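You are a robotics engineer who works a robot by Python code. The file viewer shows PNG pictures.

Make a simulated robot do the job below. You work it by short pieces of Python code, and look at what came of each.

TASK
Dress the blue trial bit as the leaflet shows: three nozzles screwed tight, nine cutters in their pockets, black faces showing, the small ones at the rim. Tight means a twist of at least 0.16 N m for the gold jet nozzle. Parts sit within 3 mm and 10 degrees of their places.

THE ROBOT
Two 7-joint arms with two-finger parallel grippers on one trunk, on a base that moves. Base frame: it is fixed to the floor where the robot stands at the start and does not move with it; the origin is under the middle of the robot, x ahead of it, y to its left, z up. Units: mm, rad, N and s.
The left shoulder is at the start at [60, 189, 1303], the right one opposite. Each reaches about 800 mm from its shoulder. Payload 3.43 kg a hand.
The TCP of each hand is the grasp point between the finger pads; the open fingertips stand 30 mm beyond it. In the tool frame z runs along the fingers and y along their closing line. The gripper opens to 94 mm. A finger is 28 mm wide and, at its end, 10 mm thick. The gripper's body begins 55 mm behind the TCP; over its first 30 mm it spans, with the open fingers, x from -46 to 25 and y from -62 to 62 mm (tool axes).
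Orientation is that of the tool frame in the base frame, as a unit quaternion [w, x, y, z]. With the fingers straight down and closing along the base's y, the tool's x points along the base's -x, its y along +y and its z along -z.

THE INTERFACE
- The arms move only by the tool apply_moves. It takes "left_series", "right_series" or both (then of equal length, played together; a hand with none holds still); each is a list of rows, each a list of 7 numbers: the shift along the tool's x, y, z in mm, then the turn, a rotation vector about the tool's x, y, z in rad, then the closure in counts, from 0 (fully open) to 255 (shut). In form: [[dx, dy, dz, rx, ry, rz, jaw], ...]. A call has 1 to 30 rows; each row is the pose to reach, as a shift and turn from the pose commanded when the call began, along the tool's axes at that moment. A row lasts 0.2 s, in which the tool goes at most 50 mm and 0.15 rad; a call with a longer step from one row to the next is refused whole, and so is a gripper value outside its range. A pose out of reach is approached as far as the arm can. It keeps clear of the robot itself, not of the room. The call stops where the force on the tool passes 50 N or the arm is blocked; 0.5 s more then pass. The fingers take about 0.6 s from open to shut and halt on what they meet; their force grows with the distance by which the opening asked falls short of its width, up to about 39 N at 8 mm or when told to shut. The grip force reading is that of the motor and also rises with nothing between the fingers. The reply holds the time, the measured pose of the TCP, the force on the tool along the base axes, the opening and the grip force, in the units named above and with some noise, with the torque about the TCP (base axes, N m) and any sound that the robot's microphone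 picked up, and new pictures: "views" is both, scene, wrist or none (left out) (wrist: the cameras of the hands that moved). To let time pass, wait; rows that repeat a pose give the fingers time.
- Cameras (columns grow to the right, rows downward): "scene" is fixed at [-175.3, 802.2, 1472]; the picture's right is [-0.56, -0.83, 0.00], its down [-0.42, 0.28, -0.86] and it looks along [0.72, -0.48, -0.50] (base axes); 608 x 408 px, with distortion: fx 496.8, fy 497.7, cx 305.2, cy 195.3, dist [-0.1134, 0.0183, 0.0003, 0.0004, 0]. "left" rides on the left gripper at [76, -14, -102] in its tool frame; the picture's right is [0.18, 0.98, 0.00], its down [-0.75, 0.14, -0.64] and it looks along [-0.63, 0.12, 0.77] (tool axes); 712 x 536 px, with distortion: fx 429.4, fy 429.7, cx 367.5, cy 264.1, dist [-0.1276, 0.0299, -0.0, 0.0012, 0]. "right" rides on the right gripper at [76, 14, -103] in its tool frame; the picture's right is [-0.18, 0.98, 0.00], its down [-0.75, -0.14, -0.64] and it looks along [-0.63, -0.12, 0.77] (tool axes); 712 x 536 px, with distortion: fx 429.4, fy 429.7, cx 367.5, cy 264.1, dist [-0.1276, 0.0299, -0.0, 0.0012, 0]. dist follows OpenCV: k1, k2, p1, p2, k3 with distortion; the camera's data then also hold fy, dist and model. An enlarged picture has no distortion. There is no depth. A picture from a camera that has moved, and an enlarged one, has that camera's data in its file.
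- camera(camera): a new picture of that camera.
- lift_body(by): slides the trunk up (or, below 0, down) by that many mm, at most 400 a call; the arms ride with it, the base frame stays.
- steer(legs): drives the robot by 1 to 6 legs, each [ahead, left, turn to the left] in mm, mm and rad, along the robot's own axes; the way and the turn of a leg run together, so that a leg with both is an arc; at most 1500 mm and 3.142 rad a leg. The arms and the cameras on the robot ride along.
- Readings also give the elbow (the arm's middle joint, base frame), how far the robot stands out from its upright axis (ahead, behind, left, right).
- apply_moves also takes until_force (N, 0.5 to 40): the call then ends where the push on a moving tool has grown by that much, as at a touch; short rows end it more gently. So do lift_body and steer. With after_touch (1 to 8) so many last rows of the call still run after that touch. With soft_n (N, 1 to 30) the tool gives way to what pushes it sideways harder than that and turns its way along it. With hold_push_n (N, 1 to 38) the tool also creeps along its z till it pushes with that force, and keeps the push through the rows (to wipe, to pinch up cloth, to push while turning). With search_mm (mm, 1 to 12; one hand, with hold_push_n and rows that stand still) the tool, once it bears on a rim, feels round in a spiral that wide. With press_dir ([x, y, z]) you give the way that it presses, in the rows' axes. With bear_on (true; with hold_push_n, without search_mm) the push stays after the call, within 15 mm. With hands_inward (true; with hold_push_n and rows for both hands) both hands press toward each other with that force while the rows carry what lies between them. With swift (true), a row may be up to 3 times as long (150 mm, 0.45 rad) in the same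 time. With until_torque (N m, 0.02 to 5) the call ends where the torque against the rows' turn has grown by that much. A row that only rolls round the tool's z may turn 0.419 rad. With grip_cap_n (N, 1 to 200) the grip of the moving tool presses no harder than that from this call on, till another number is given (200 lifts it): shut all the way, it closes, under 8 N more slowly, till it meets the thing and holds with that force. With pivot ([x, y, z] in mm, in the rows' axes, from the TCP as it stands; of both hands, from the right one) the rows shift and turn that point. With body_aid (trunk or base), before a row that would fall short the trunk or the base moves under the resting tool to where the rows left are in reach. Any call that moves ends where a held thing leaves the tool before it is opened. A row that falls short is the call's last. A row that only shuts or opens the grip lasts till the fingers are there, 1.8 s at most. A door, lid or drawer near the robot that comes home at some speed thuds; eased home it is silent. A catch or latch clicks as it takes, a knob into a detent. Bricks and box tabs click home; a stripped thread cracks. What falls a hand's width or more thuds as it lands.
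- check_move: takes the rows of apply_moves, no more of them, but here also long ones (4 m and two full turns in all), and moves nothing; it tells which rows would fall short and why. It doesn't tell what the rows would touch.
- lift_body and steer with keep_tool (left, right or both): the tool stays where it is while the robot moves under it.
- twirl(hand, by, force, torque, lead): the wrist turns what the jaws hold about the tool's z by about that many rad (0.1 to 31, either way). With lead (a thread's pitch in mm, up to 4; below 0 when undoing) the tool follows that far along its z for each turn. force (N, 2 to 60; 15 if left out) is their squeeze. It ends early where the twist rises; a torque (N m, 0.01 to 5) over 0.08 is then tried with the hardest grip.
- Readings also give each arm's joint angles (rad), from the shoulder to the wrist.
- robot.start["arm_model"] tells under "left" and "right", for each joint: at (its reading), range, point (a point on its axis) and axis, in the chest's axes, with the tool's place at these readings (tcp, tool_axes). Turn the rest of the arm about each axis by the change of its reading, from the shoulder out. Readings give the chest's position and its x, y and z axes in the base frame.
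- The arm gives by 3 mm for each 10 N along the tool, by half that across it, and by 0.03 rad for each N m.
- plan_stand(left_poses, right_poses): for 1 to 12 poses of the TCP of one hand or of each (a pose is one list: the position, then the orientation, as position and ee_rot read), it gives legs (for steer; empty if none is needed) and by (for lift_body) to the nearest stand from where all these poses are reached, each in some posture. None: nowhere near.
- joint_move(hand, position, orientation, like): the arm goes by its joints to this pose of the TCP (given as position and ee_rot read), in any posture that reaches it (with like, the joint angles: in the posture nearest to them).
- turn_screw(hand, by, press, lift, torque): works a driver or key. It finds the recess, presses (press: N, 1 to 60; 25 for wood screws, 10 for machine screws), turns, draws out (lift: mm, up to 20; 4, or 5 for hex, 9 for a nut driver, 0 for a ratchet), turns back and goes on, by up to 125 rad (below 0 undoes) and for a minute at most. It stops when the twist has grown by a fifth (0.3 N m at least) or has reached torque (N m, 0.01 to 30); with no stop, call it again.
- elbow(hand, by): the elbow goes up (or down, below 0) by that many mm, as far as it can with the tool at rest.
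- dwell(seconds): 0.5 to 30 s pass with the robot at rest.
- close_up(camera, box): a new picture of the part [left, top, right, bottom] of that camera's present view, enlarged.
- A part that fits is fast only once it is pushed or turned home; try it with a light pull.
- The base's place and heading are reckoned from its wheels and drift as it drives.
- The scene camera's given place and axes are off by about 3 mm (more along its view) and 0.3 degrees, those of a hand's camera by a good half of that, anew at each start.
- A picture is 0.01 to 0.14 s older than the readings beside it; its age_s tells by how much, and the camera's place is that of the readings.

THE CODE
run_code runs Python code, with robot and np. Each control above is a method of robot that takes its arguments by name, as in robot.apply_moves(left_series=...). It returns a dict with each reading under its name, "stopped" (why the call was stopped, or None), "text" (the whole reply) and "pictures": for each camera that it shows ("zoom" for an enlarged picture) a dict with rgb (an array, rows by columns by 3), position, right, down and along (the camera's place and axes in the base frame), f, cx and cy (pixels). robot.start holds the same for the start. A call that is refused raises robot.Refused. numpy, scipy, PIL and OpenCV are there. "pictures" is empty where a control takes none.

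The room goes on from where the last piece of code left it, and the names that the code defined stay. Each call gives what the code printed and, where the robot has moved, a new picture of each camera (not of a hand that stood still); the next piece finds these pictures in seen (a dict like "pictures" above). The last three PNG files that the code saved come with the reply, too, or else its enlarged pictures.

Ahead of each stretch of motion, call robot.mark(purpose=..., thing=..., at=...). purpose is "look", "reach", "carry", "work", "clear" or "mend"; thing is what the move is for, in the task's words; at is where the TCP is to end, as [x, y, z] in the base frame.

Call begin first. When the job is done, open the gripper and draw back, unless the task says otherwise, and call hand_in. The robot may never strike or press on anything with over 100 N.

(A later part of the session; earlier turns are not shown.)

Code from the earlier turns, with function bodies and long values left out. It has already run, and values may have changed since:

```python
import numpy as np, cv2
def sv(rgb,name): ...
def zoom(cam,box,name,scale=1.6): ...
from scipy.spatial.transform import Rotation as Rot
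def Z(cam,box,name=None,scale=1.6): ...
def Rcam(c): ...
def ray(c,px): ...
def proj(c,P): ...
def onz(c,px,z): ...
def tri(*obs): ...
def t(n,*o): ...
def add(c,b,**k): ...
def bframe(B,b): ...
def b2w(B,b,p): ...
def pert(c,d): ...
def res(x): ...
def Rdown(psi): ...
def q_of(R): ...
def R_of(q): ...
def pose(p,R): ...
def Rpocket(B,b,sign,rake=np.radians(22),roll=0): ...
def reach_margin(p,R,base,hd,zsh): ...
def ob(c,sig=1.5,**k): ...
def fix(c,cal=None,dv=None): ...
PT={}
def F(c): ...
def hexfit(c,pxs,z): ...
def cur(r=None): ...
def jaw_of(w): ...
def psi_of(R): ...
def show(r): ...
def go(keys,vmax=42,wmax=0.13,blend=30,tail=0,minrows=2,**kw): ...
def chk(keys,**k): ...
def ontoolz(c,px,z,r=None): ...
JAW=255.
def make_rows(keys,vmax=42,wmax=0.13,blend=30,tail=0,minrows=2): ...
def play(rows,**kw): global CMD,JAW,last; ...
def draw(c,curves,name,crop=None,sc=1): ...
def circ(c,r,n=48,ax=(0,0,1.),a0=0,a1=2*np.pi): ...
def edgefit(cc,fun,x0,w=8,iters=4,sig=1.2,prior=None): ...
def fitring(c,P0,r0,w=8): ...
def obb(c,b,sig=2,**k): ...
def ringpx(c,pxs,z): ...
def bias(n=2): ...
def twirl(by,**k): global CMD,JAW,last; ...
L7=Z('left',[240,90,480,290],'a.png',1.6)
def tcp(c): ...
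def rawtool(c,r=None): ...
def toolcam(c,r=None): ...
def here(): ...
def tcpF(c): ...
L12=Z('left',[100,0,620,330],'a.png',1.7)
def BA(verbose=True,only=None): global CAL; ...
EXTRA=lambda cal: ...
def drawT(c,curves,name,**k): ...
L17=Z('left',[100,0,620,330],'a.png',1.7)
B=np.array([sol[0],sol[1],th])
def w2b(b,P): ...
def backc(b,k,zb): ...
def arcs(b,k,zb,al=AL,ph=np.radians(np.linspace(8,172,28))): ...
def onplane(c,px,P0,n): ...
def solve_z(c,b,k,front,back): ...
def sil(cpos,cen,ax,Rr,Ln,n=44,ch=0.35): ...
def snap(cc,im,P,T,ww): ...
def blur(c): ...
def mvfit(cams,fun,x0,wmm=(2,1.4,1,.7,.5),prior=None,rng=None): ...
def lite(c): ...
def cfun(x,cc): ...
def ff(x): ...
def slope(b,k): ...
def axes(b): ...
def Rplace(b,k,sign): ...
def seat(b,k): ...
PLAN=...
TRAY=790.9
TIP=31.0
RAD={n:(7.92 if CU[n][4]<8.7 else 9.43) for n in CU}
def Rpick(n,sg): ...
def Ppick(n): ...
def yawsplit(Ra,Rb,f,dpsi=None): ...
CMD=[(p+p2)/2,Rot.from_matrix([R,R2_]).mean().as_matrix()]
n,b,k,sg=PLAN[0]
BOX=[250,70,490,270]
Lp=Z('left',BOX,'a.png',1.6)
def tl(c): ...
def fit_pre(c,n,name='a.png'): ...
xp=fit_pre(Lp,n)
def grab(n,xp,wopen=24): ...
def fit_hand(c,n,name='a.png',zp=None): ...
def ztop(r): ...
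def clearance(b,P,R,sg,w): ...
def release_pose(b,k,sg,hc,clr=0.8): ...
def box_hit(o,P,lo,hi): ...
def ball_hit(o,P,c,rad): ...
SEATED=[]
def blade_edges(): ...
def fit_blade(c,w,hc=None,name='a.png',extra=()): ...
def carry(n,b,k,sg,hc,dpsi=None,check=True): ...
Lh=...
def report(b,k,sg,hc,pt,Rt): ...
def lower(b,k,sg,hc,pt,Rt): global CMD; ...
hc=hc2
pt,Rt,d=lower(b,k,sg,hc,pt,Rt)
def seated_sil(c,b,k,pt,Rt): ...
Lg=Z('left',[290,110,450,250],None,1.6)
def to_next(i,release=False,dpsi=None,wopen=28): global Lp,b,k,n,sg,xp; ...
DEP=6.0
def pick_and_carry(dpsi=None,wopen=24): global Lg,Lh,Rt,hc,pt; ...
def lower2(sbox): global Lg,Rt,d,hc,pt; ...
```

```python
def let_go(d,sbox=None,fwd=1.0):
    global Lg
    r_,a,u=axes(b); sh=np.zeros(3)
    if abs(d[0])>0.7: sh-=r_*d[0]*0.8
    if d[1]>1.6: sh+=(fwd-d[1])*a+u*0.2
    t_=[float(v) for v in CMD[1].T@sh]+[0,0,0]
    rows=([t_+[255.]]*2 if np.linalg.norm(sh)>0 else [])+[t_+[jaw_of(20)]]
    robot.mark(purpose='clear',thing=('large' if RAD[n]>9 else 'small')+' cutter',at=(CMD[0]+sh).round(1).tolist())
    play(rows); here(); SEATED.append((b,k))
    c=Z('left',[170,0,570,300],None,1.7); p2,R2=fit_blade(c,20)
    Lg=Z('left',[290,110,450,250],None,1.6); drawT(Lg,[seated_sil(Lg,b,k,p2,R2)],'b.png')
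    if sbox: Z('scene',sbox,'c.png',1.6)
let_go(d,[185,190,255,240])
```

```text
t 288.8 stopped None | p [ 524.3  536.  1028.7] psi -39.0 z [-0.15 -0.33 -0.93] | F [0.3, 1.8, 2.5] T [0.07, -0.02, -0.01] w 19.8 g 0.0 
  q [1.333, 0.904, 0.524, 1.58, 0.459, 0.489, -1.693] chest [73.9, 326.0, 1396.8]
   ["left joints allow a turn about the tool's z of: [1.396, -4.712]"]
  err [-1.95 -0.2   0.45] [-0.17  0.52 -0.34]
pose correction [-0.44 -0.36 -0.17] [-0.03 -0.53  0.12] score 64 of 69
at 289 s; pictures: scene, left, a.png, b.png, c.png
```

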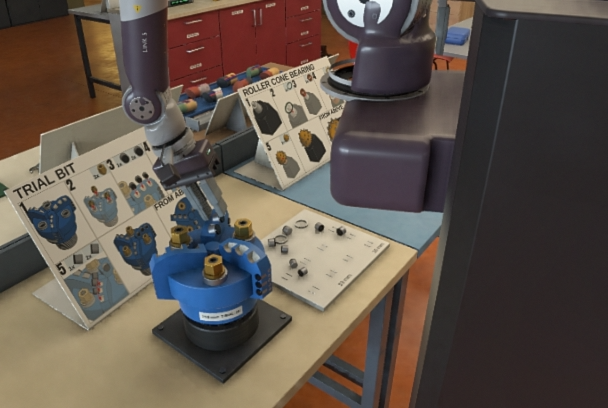

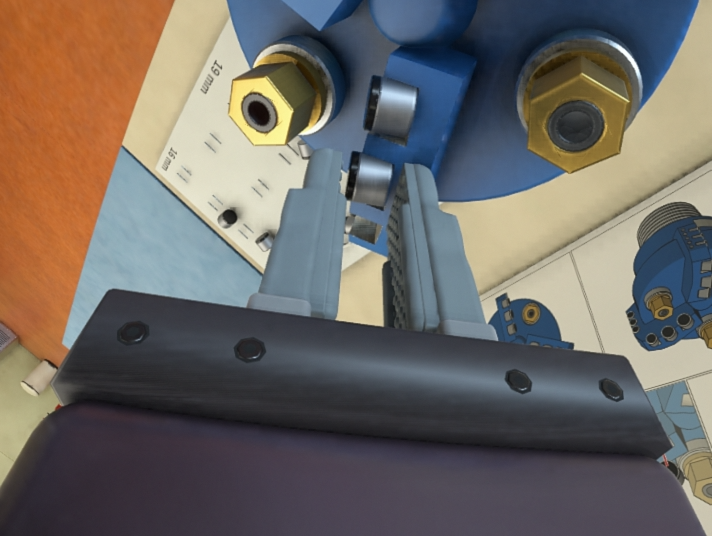

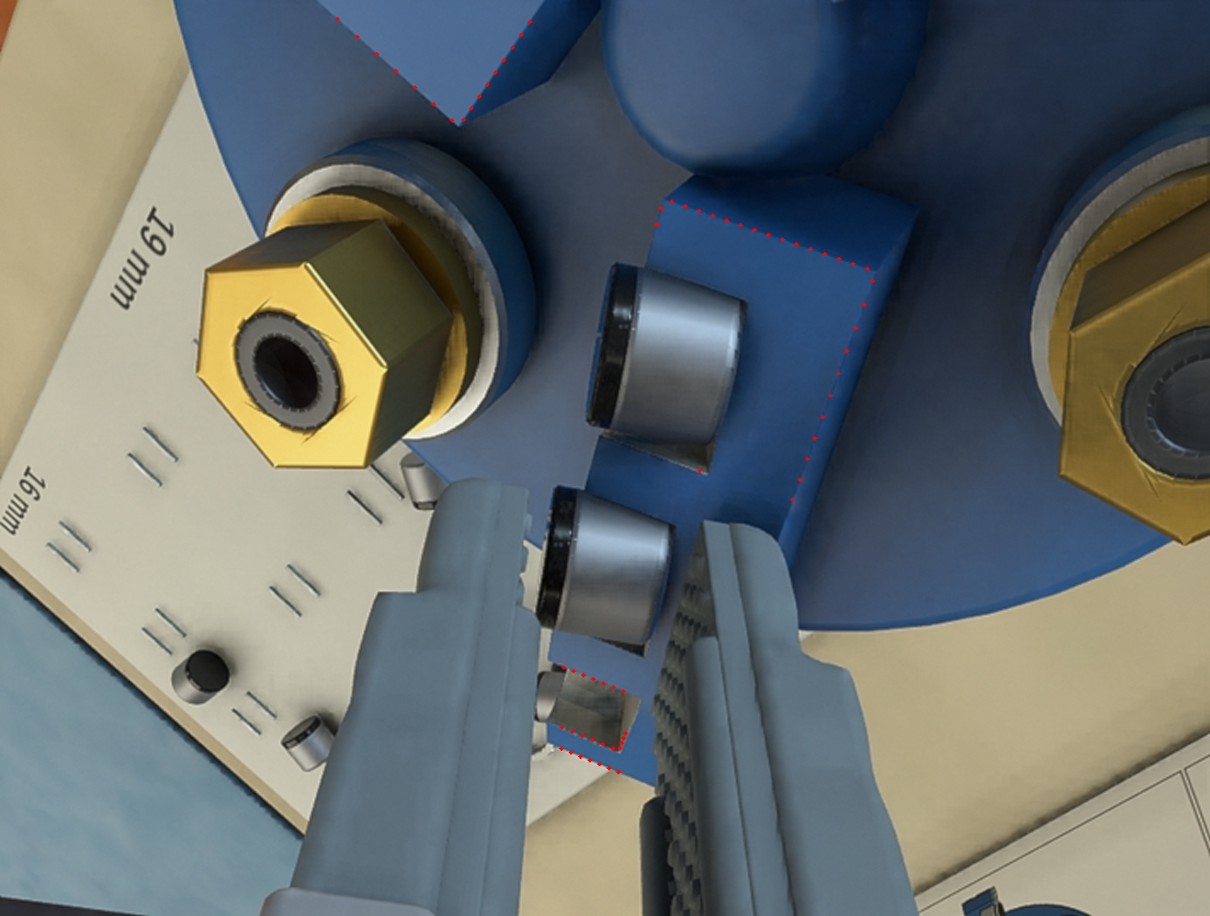

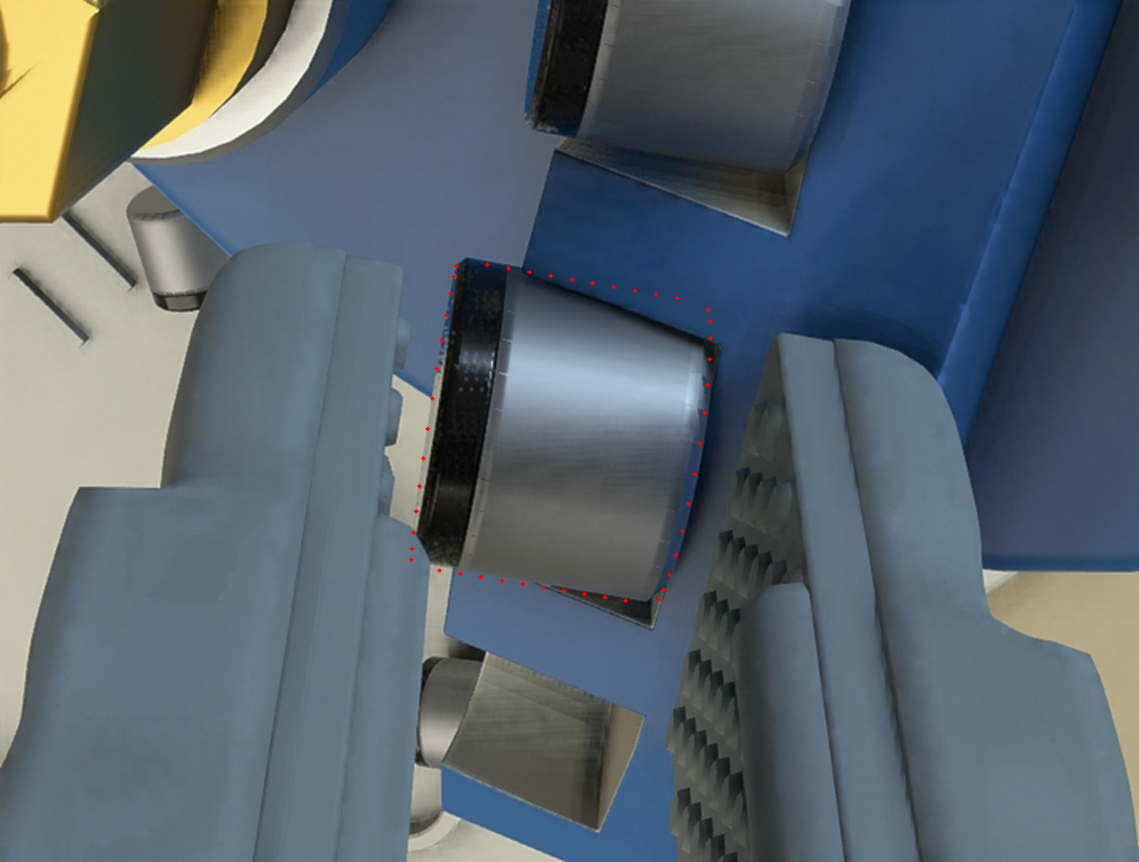

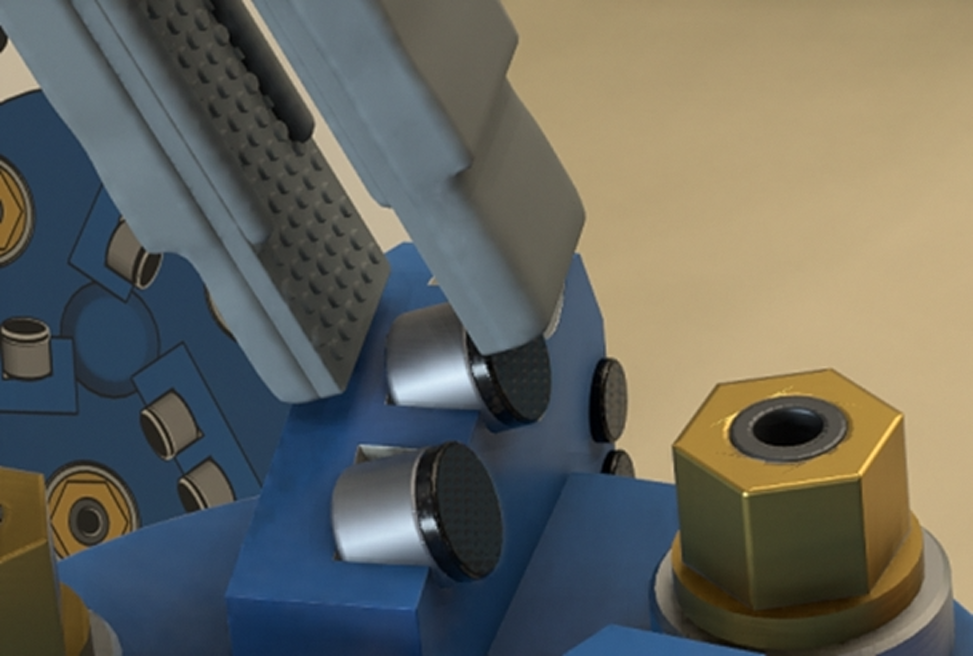

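```python
release_pose.__defaults__=(1.1,)
to_next(2)
```

```text
12 every row is in reach
t 292.2 stopped None | p [504.2 350.3 852.6] psi 9.4 z [-0.01 -0.   -1.  ] | F [-0.2, 0.4, 0.0] T [0.02, 0.0, 0.01] w 28.6 g 0.1 
  q [0.536, 1.121, 1.227, 0.801, 1.574, 0.005, -1.162] chest [74.9, 324.6, 1396.9]
   ["left joints allow a turn about the tool's z of: [6.283, -5.411]"]
  err [-2.49 -1.3  -1.14] [-0.16  0.56 -0.33]
predicted [-2.13 -1.08 54.32] fitted [-2.31  0.77 53.89] turn -1.0 L 15.58 score 44
at 292 s; pictures: scene, left, a.png
```

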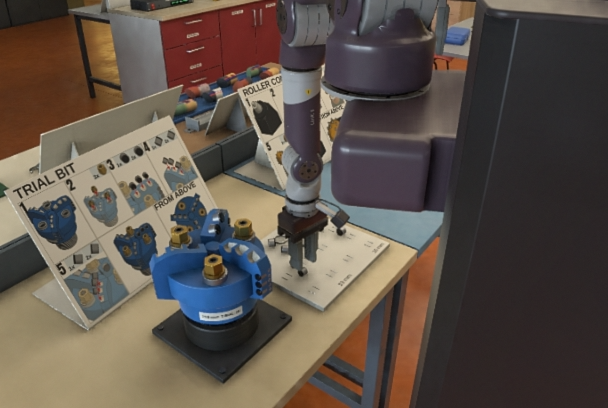

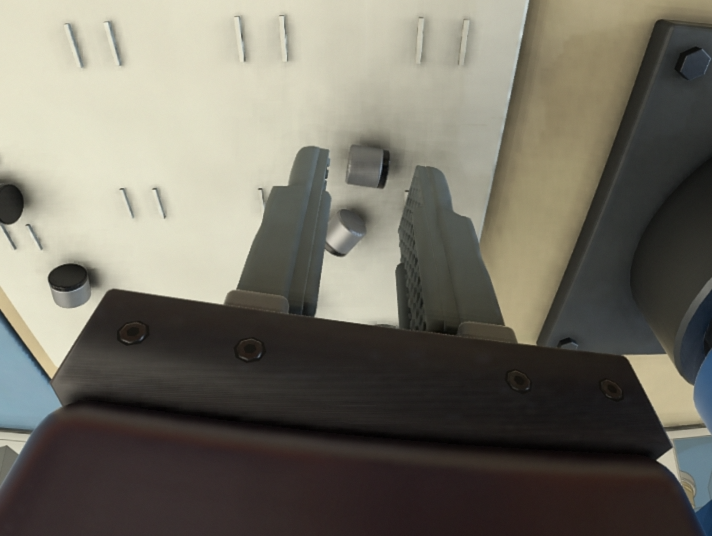

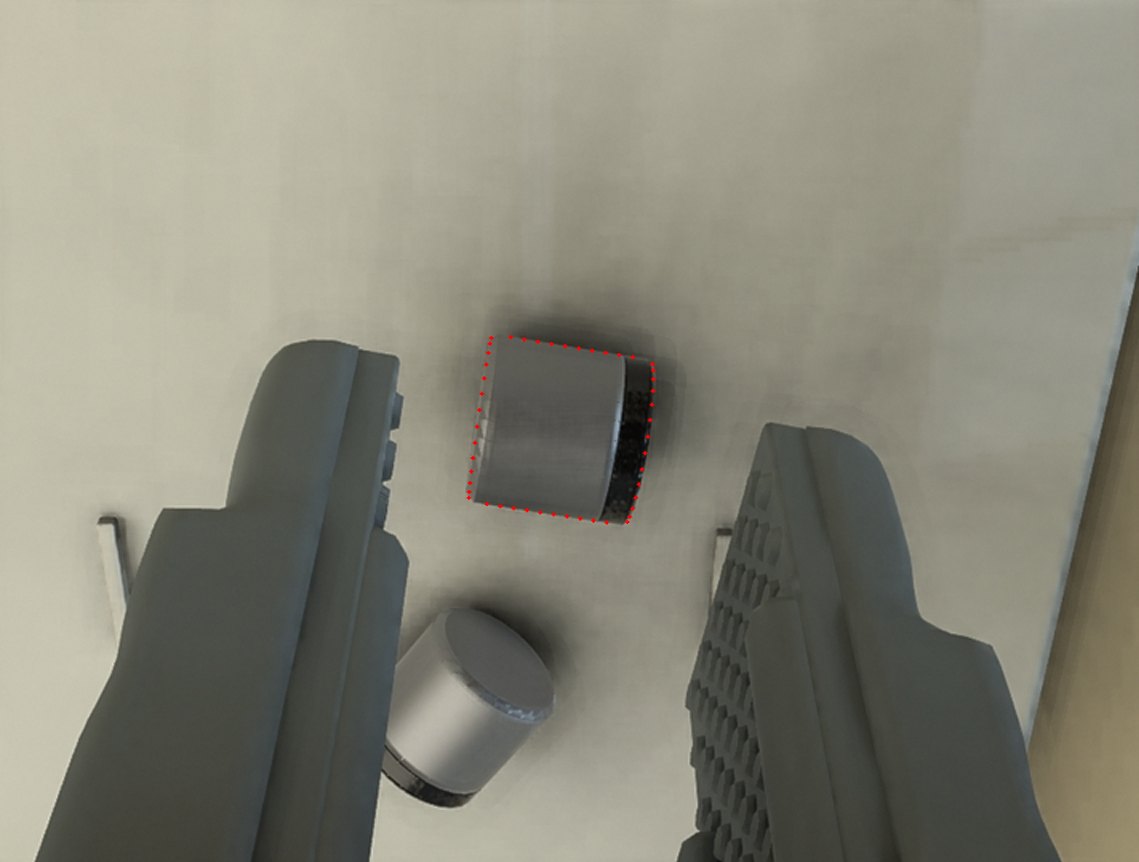

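```python
DEP=5.7
pick_and_carry()
```

```text
t 294.8 stopped None | p [505.2 350.4 833.6] psi 10.6 z [-0.01 -0.   -1.  ] | F [-0.4, 0.8, 0.9] T [0.01, -0.03, -0.03] w 15.1 g 15.2 
  q [0.536, 1.243, 1.136, 0.773, 1.573, 0.003, -1.141] chest [74.8, 324.6, 1396.9]
   ["left joints allow a turn about the tool's z of: [6.283, -5.411]"]
  err [-3.63 -2.34  0.53] [-0.07  0.8  -0.14]
depth by pose 34.377425836160455
in hand x,z [-0.78 33.54] score 14.1
release [ 556.9   507.27 1023.85] drop 7.6
every row is in reach
t 300.6 stopped None | p [ 559.7  510.7 1040. ] psi 131.7 z [-0.47 -0.03 -0.88] | F [0.1, -0.3, -0.8] T [-0.02, 0.0, -0.03] w 15.1 g 15.0 
  q [1.025, 1.082, 0.323, 1.429, -0.122, 0.794, 2.229] chest [75.7, 323.6, 1401.9]
   ["left joints allow a turn about the tool's z of: [5.236, -0.698]"]
  err [-1.24 -1.22 -0.77] [-0.17  0.55 -0.23]
in hand x,z [-0.47 33.35] score 11.8
pose correction [-0.58 -0.16  0.28] [-0.03 -0.06 -0.01] score 33 of 34
cutter from its seat: sideways 1.12 forward 1.52 up 24.94; axis off 0.4 deg; finger clearance 20.4
at 301 s; pictures: scene, left, c.png, b.png, a.png
```

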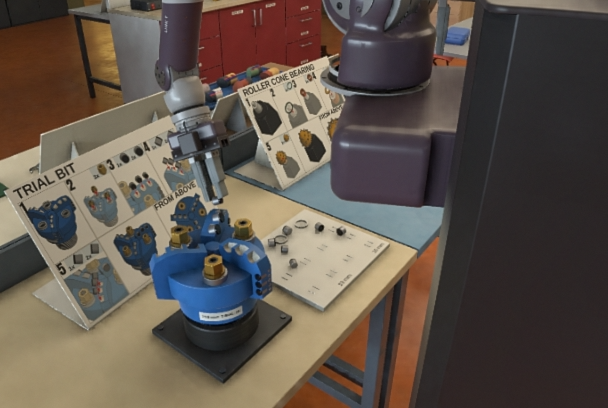

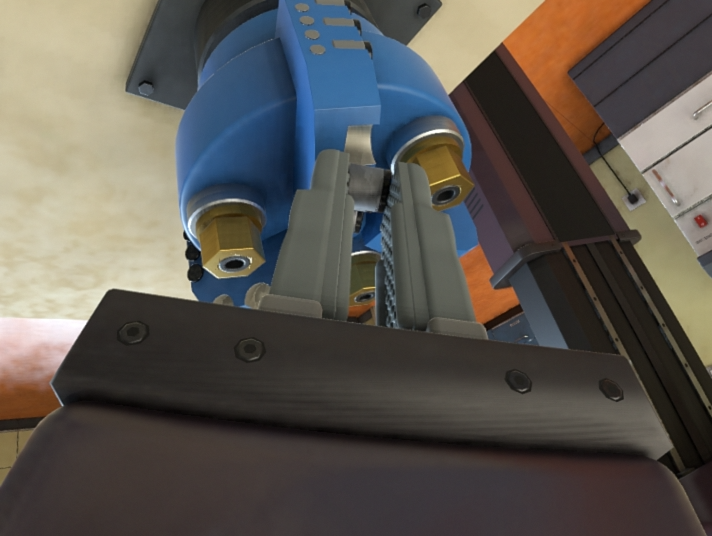

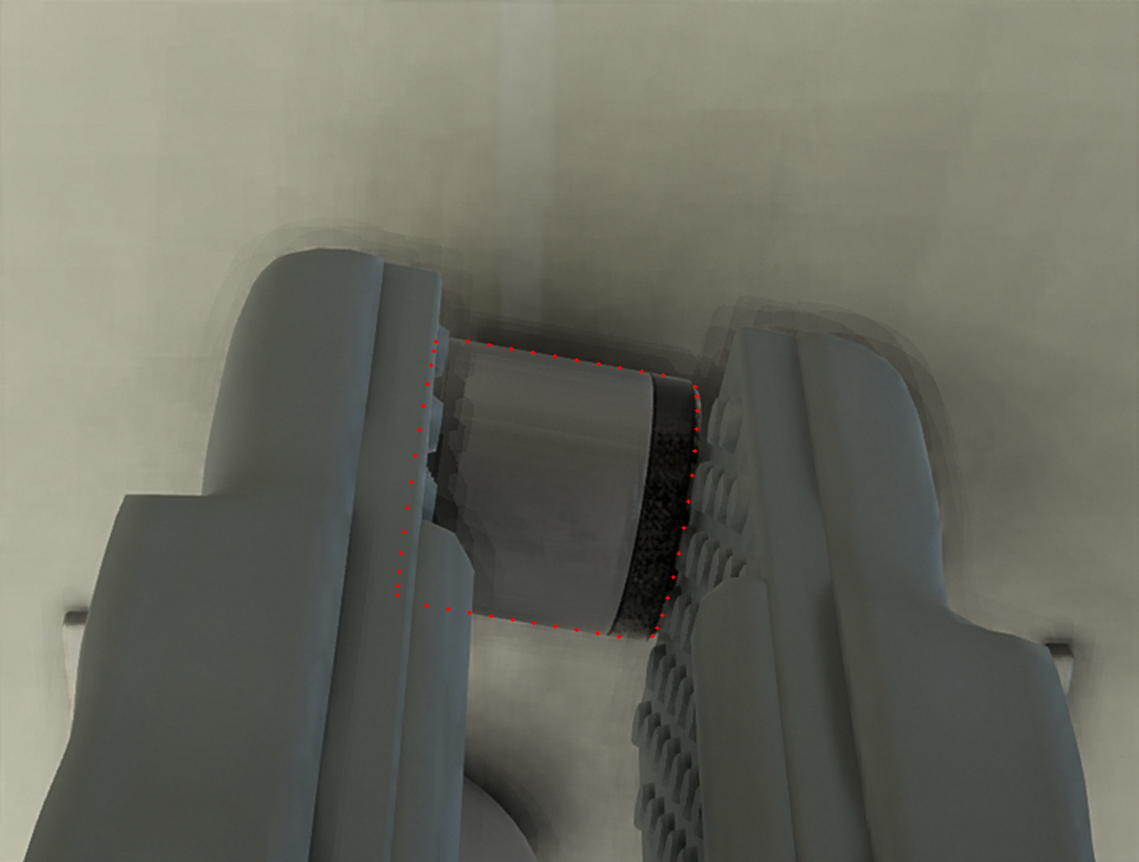

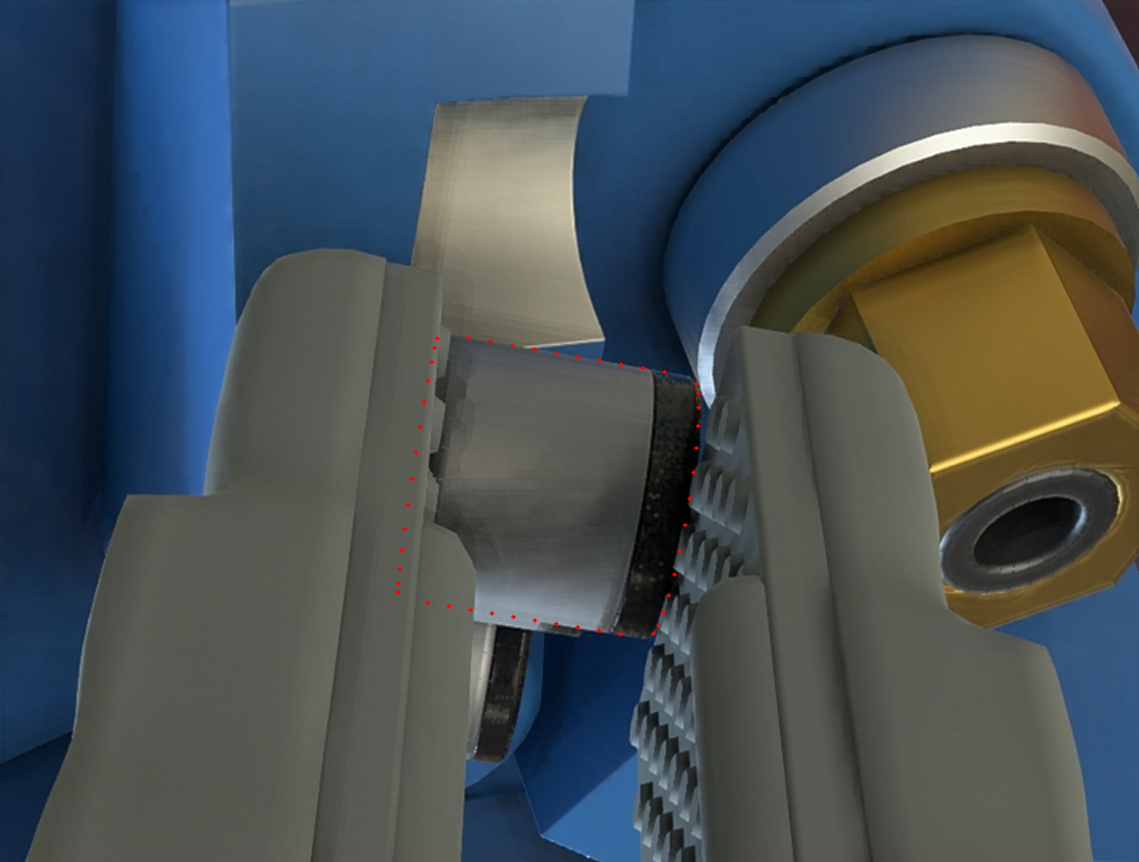

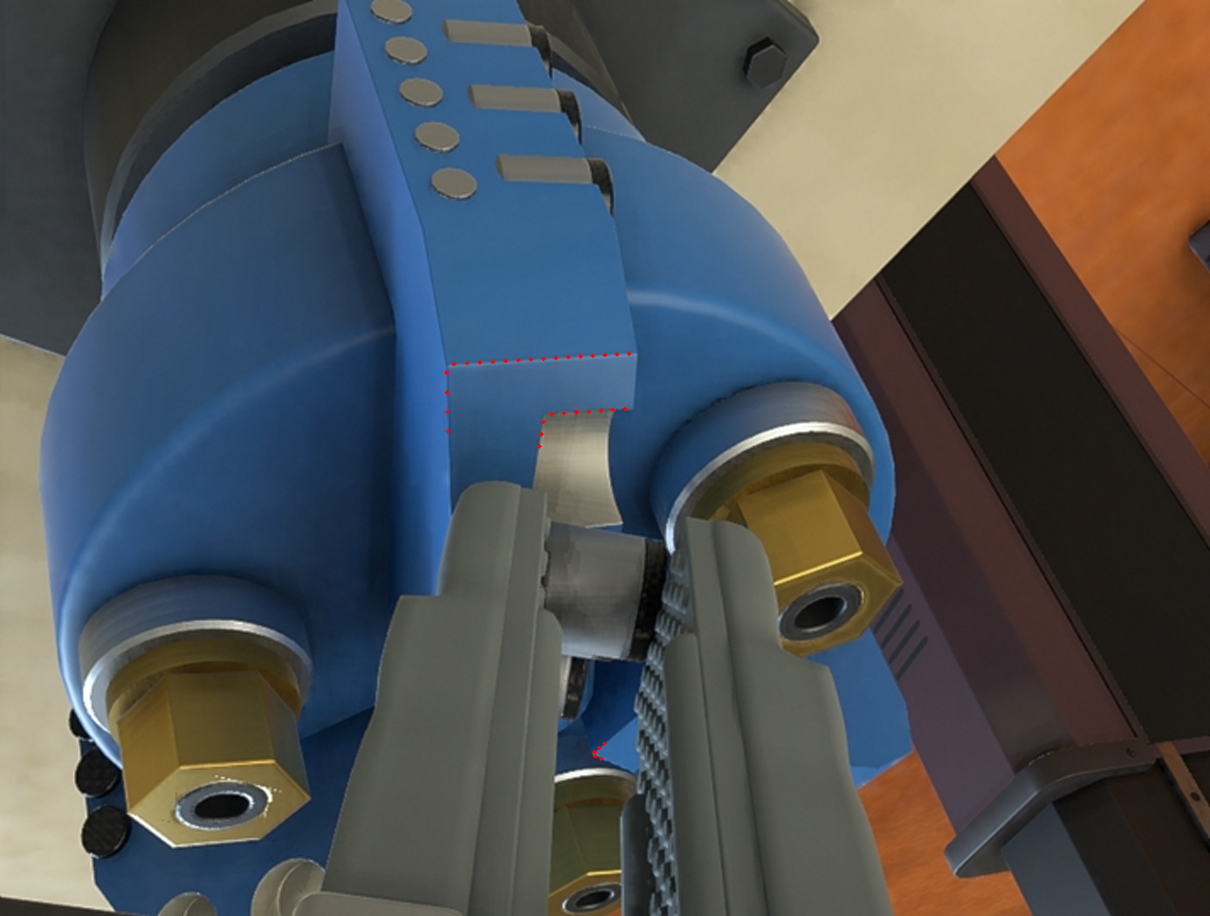

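```python
def hexpts(cx,cy,z,ang,rad):
    V=np.array([[cx+rad*np.cos(ang+i*np.pi/3),cy+rad*np.sin(ang+i*np.pi/3),z] for i in range(7)]); t=np.linspace(.15,.85,6)
    return np.vstack([V[i]+np.outer(t,V[i+1]-V[i]) for i in range(6)]),np.vstack([np.tile((V[i+1]-V[i])/rad,(6,1)) for i in range(6)])
NZ={}
for bb,c,pxs in [(0,L12,[(541,517),(637,478),(719,536),(707,615),(619,648),(537,603)]),(1,L7,[(433,449),(615,366),(779,471),(755,634),(585,697),(428,612)]),(2,L17,[(542,522),(635,484),(717,540),(704,620),(615,653),(537,605)])]:
    m,rad,ang=hexfit(c,pxs,991.5); print(bb,m,rad,ang,b2w(B,bb,[47.78,43.15,0]))
    NZ[bb]=hexpts(*b2w(B,bb,[47.78,43.15,0])[:2],991.5,np.radians(ang),rad.mean())
EP0,ET0=blade_edges(); EP=np.vstack([EP0]+[NZ[i][0] for i in range(3)]); ET=np.vstack([ET0]+[NZ[i][1] for i in range(3)]); OWN=np.r_[-np.ones(len(EP0)),np.repeat([0,1,2],36)]
def fit_blade(c,w,hc=None,name='a.png',extra=()):
    p,R=tcp(c); tc,im=tl(c); o=tc['position']; Q=(EP-p)@R
    occ=box_hit(o,Q,[-47,-66,-120],[27.5,66,-53])
    for s_ in (1,-1):
        ys=sorted([s_*(w/2-3),s_*(w/2+13)]); occ|=box_hit(o,Q,[-16.5,ys[0],-60],[16.5,ys[1],33])
        ys=sorted([s_*(w/2-4),s_*(w/2+20)]); occ|=box_hit(o,Q,[-17,ys[0],-60],[17,ys[1],15])
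    if hc is not None: occ|=ball_hit(o,Q,hc,14)
    for bk in SEATED: occ|=ball_hit(o,Q,R.T@(seat(*bk)-p),14)
    for bb in range(3):
        for zz in (975,985): occ|=ball_hit(o,Q,R.T@(np.r_[PT[f'H{bb}'][:2],zz]-p),20)&(OWN!=bb)
    px=proj(tc,Q); H,W=im.shape[:2]; ok=~occ&(px[:,0]>15)&(px[:,0]<W-15)&(px[:,1]>15)&(px[:,1]<H-15)&((Q-o)@tc['along']>30)
    def ps(x): return p+x[:3],Rot.from_rotvec(x[3:]/300).as_matrix()@R
    def fun(x,cc):
        p2,R2=ps(x); return (EP[ok]-p2)@R2,ET[ok]@R2
    best=None
    for d0 in ([0,0,0],[1,0,0],[-1,0,0],[0,1,0],[0,-1,0]):
        x,e=mvfit([(tc,im)],fun,np.r_[d0,0,0,0.],wmm=(2,1.3,.8,.5),prior=lambda x:x/[1,1,.7,.6,.6,.6])
        P,T=fun(x,tc); tg,nn,wt=snap(tc,im,P,T,3); sc=(wt*(np.linalg.norm(tg-proj(tc,P),axis=1)<1.6)).sum()
        if best is None or sc>best[0]: best=(sc,x)
    sc,x=best; print('pose correction',x[:3],np.degrees(x[3:]/300),'score %.0f of %d'%(sc,ok.sum()))
    p2,R2=ps(x); drawT(c,[fun(x,tc)[0]]+list(extra),name); return p2,R2
pt,Rt=fit_blade(Lh,16,hc); hc=np.array([-0.7,0,33.6]); report(b,k,sg,hc,pt,Rt)
```

```text
0 [413.93 582.79 991.5 ] [15.55 15.63 15.01 15.47 15.6  15.6 ] -25.214995024184965 [413.93 583.23   0.  ]
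1 [480.78 494.63 991.5 ] [15.31 15.63 15.41 15.57 15.46 15.52] 10.110269405848493 [480.88 494.06   0.  ]
2 [524.14 596.71 991.5 ] [15.4  15.45 15.23 15.57 15.76 15.33] -19.062854331760533 [524.63 596.63   0.  ]
pose correction [ 0.31 -0.28  1.47] [-0.33 -0.24 -0.04] score 71 of 73
cutter from its seat: sideways 1.73 forward 1.50 up 26.00; axis off 0.5 deg; finger clearance 21.8
at 301 s; pictures: a.png
```

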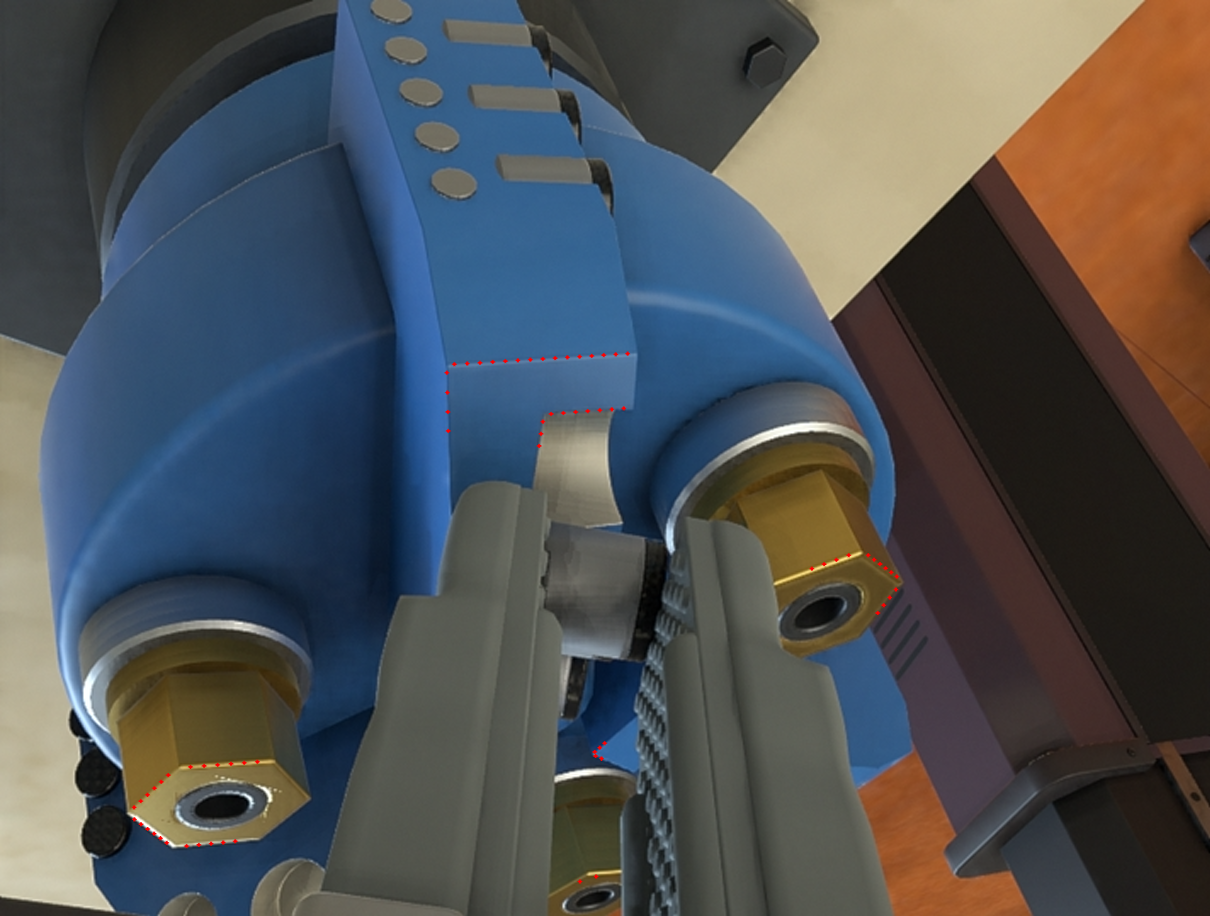

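```python
pt=pt-axes(b)[0]*0.3-axes(b)[2]*0.4
lower2([185,180,255,230])
```

```text
t 302.0 stopped None | p [ 555.3  506.7 1022.8] psi 131.8 z [-0.47 -0.02 -0.89] | F [1.4, -2.6, 0.1] T [-0.01, -0.04, 0.01] w 15.1 g 14.9 
  q [1.016, 1.112, 0.34, 1.419, -0.127, 0.75, 2.246] chest [76.5, 325.3, 1402.6]
   ["left joints allow a turn about the tool's z of: [5.236, -0.698]"]
  err [-1.55 -0.61 -1.04] [ 0.21  0.26 -0.27]
pose correction [-0.28 -0.51  0.12] [ 0.01 -0.63  0.41] score 29 of 30
cutter from its seat: sideways 0.09 forward 1.93 up 7.54; axis off 0.4 deg; finger clearance 1.6
in hand x,z [-0.47 33.34] score 13.8
at 302 s; pictures: scene, left, a.png, b.png, c.png
```

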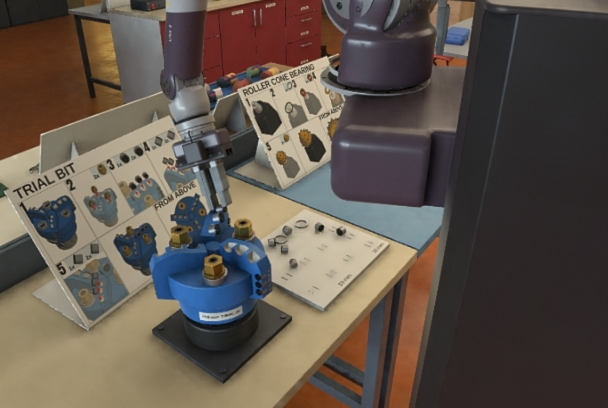

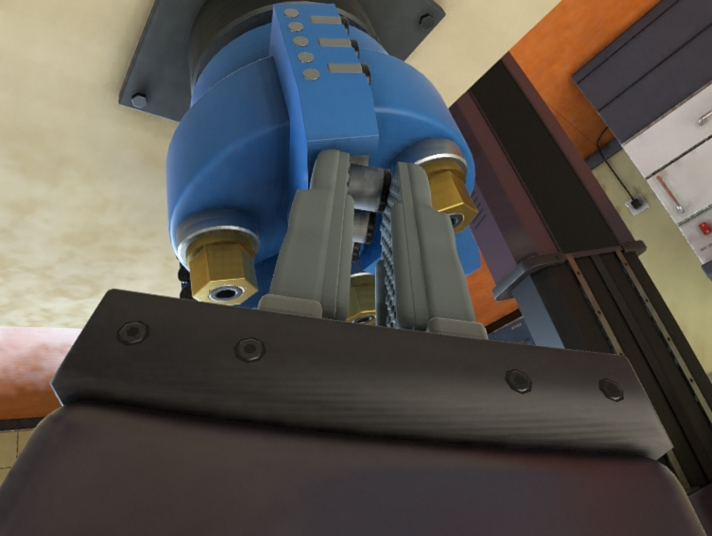

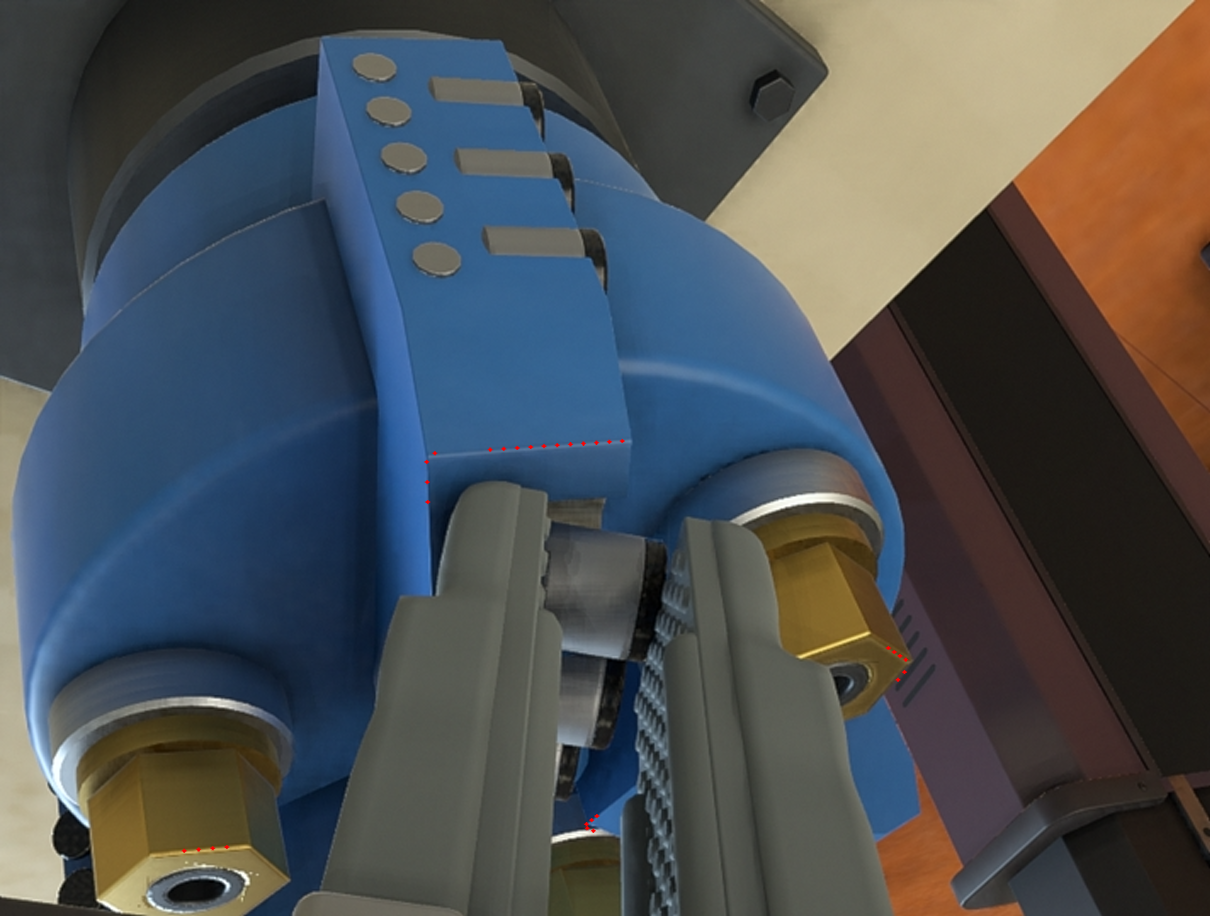

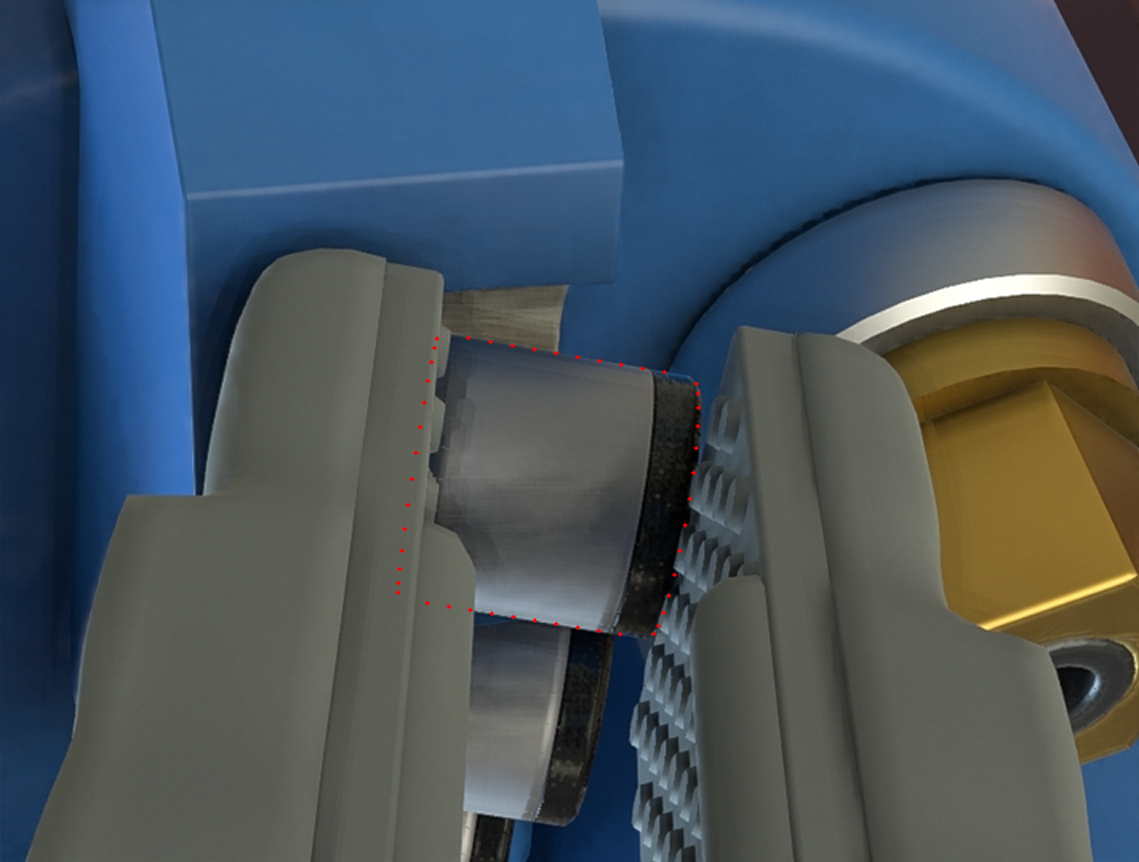

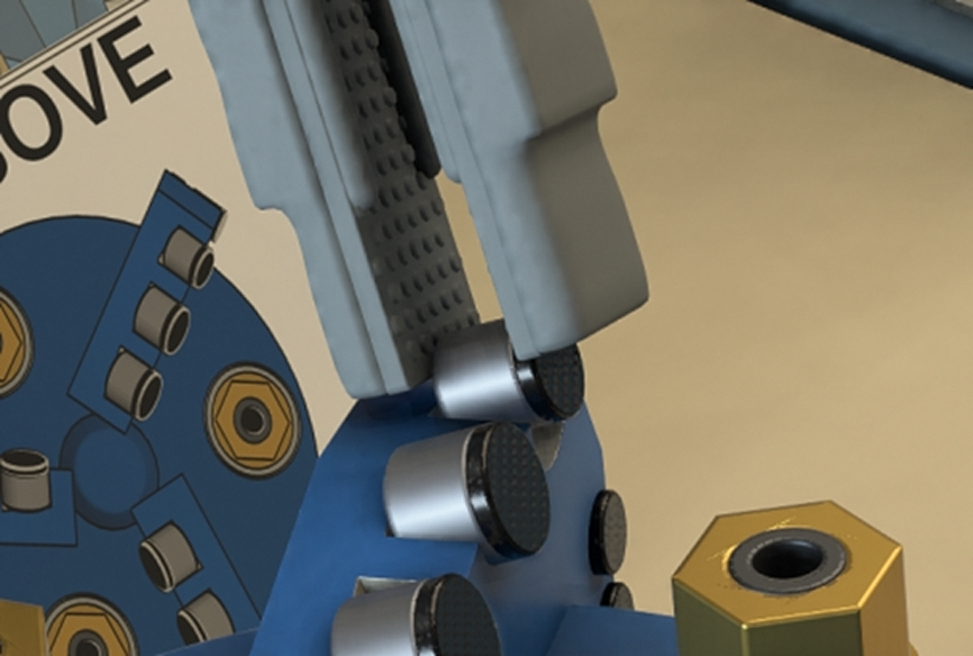

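```python
let_go(np.array([0,1.5,7.5]),[185,180,255,230])
```

```text
t 302.7 stopped None | p [ 553.5  505.2 1023.6] psi 132.1 z [-0.47 -0.03 -0.88] | F [-0.9, -4.1, 6.8] T [-0.05, 0.03, 0.01] w 22.2 g 0.1 
  q [1.016, 1.117, 0.337, 1.415, -0.122, 0.763, 2.243] chest [74.5, 323.3, 1401.9]
   ["left joints allow a turn about the tool's z of: [5.236, -0.698]"]
  err [-3.35 -2.11 -0.24] [0.1  0.73 0.08]
pose correction [-0.56 -1.63  0.08] [ 0.01 -0.04  0.02] score 28 of 30
at 303 s; pictures: scene, left, a.png, b.png, c.png
```

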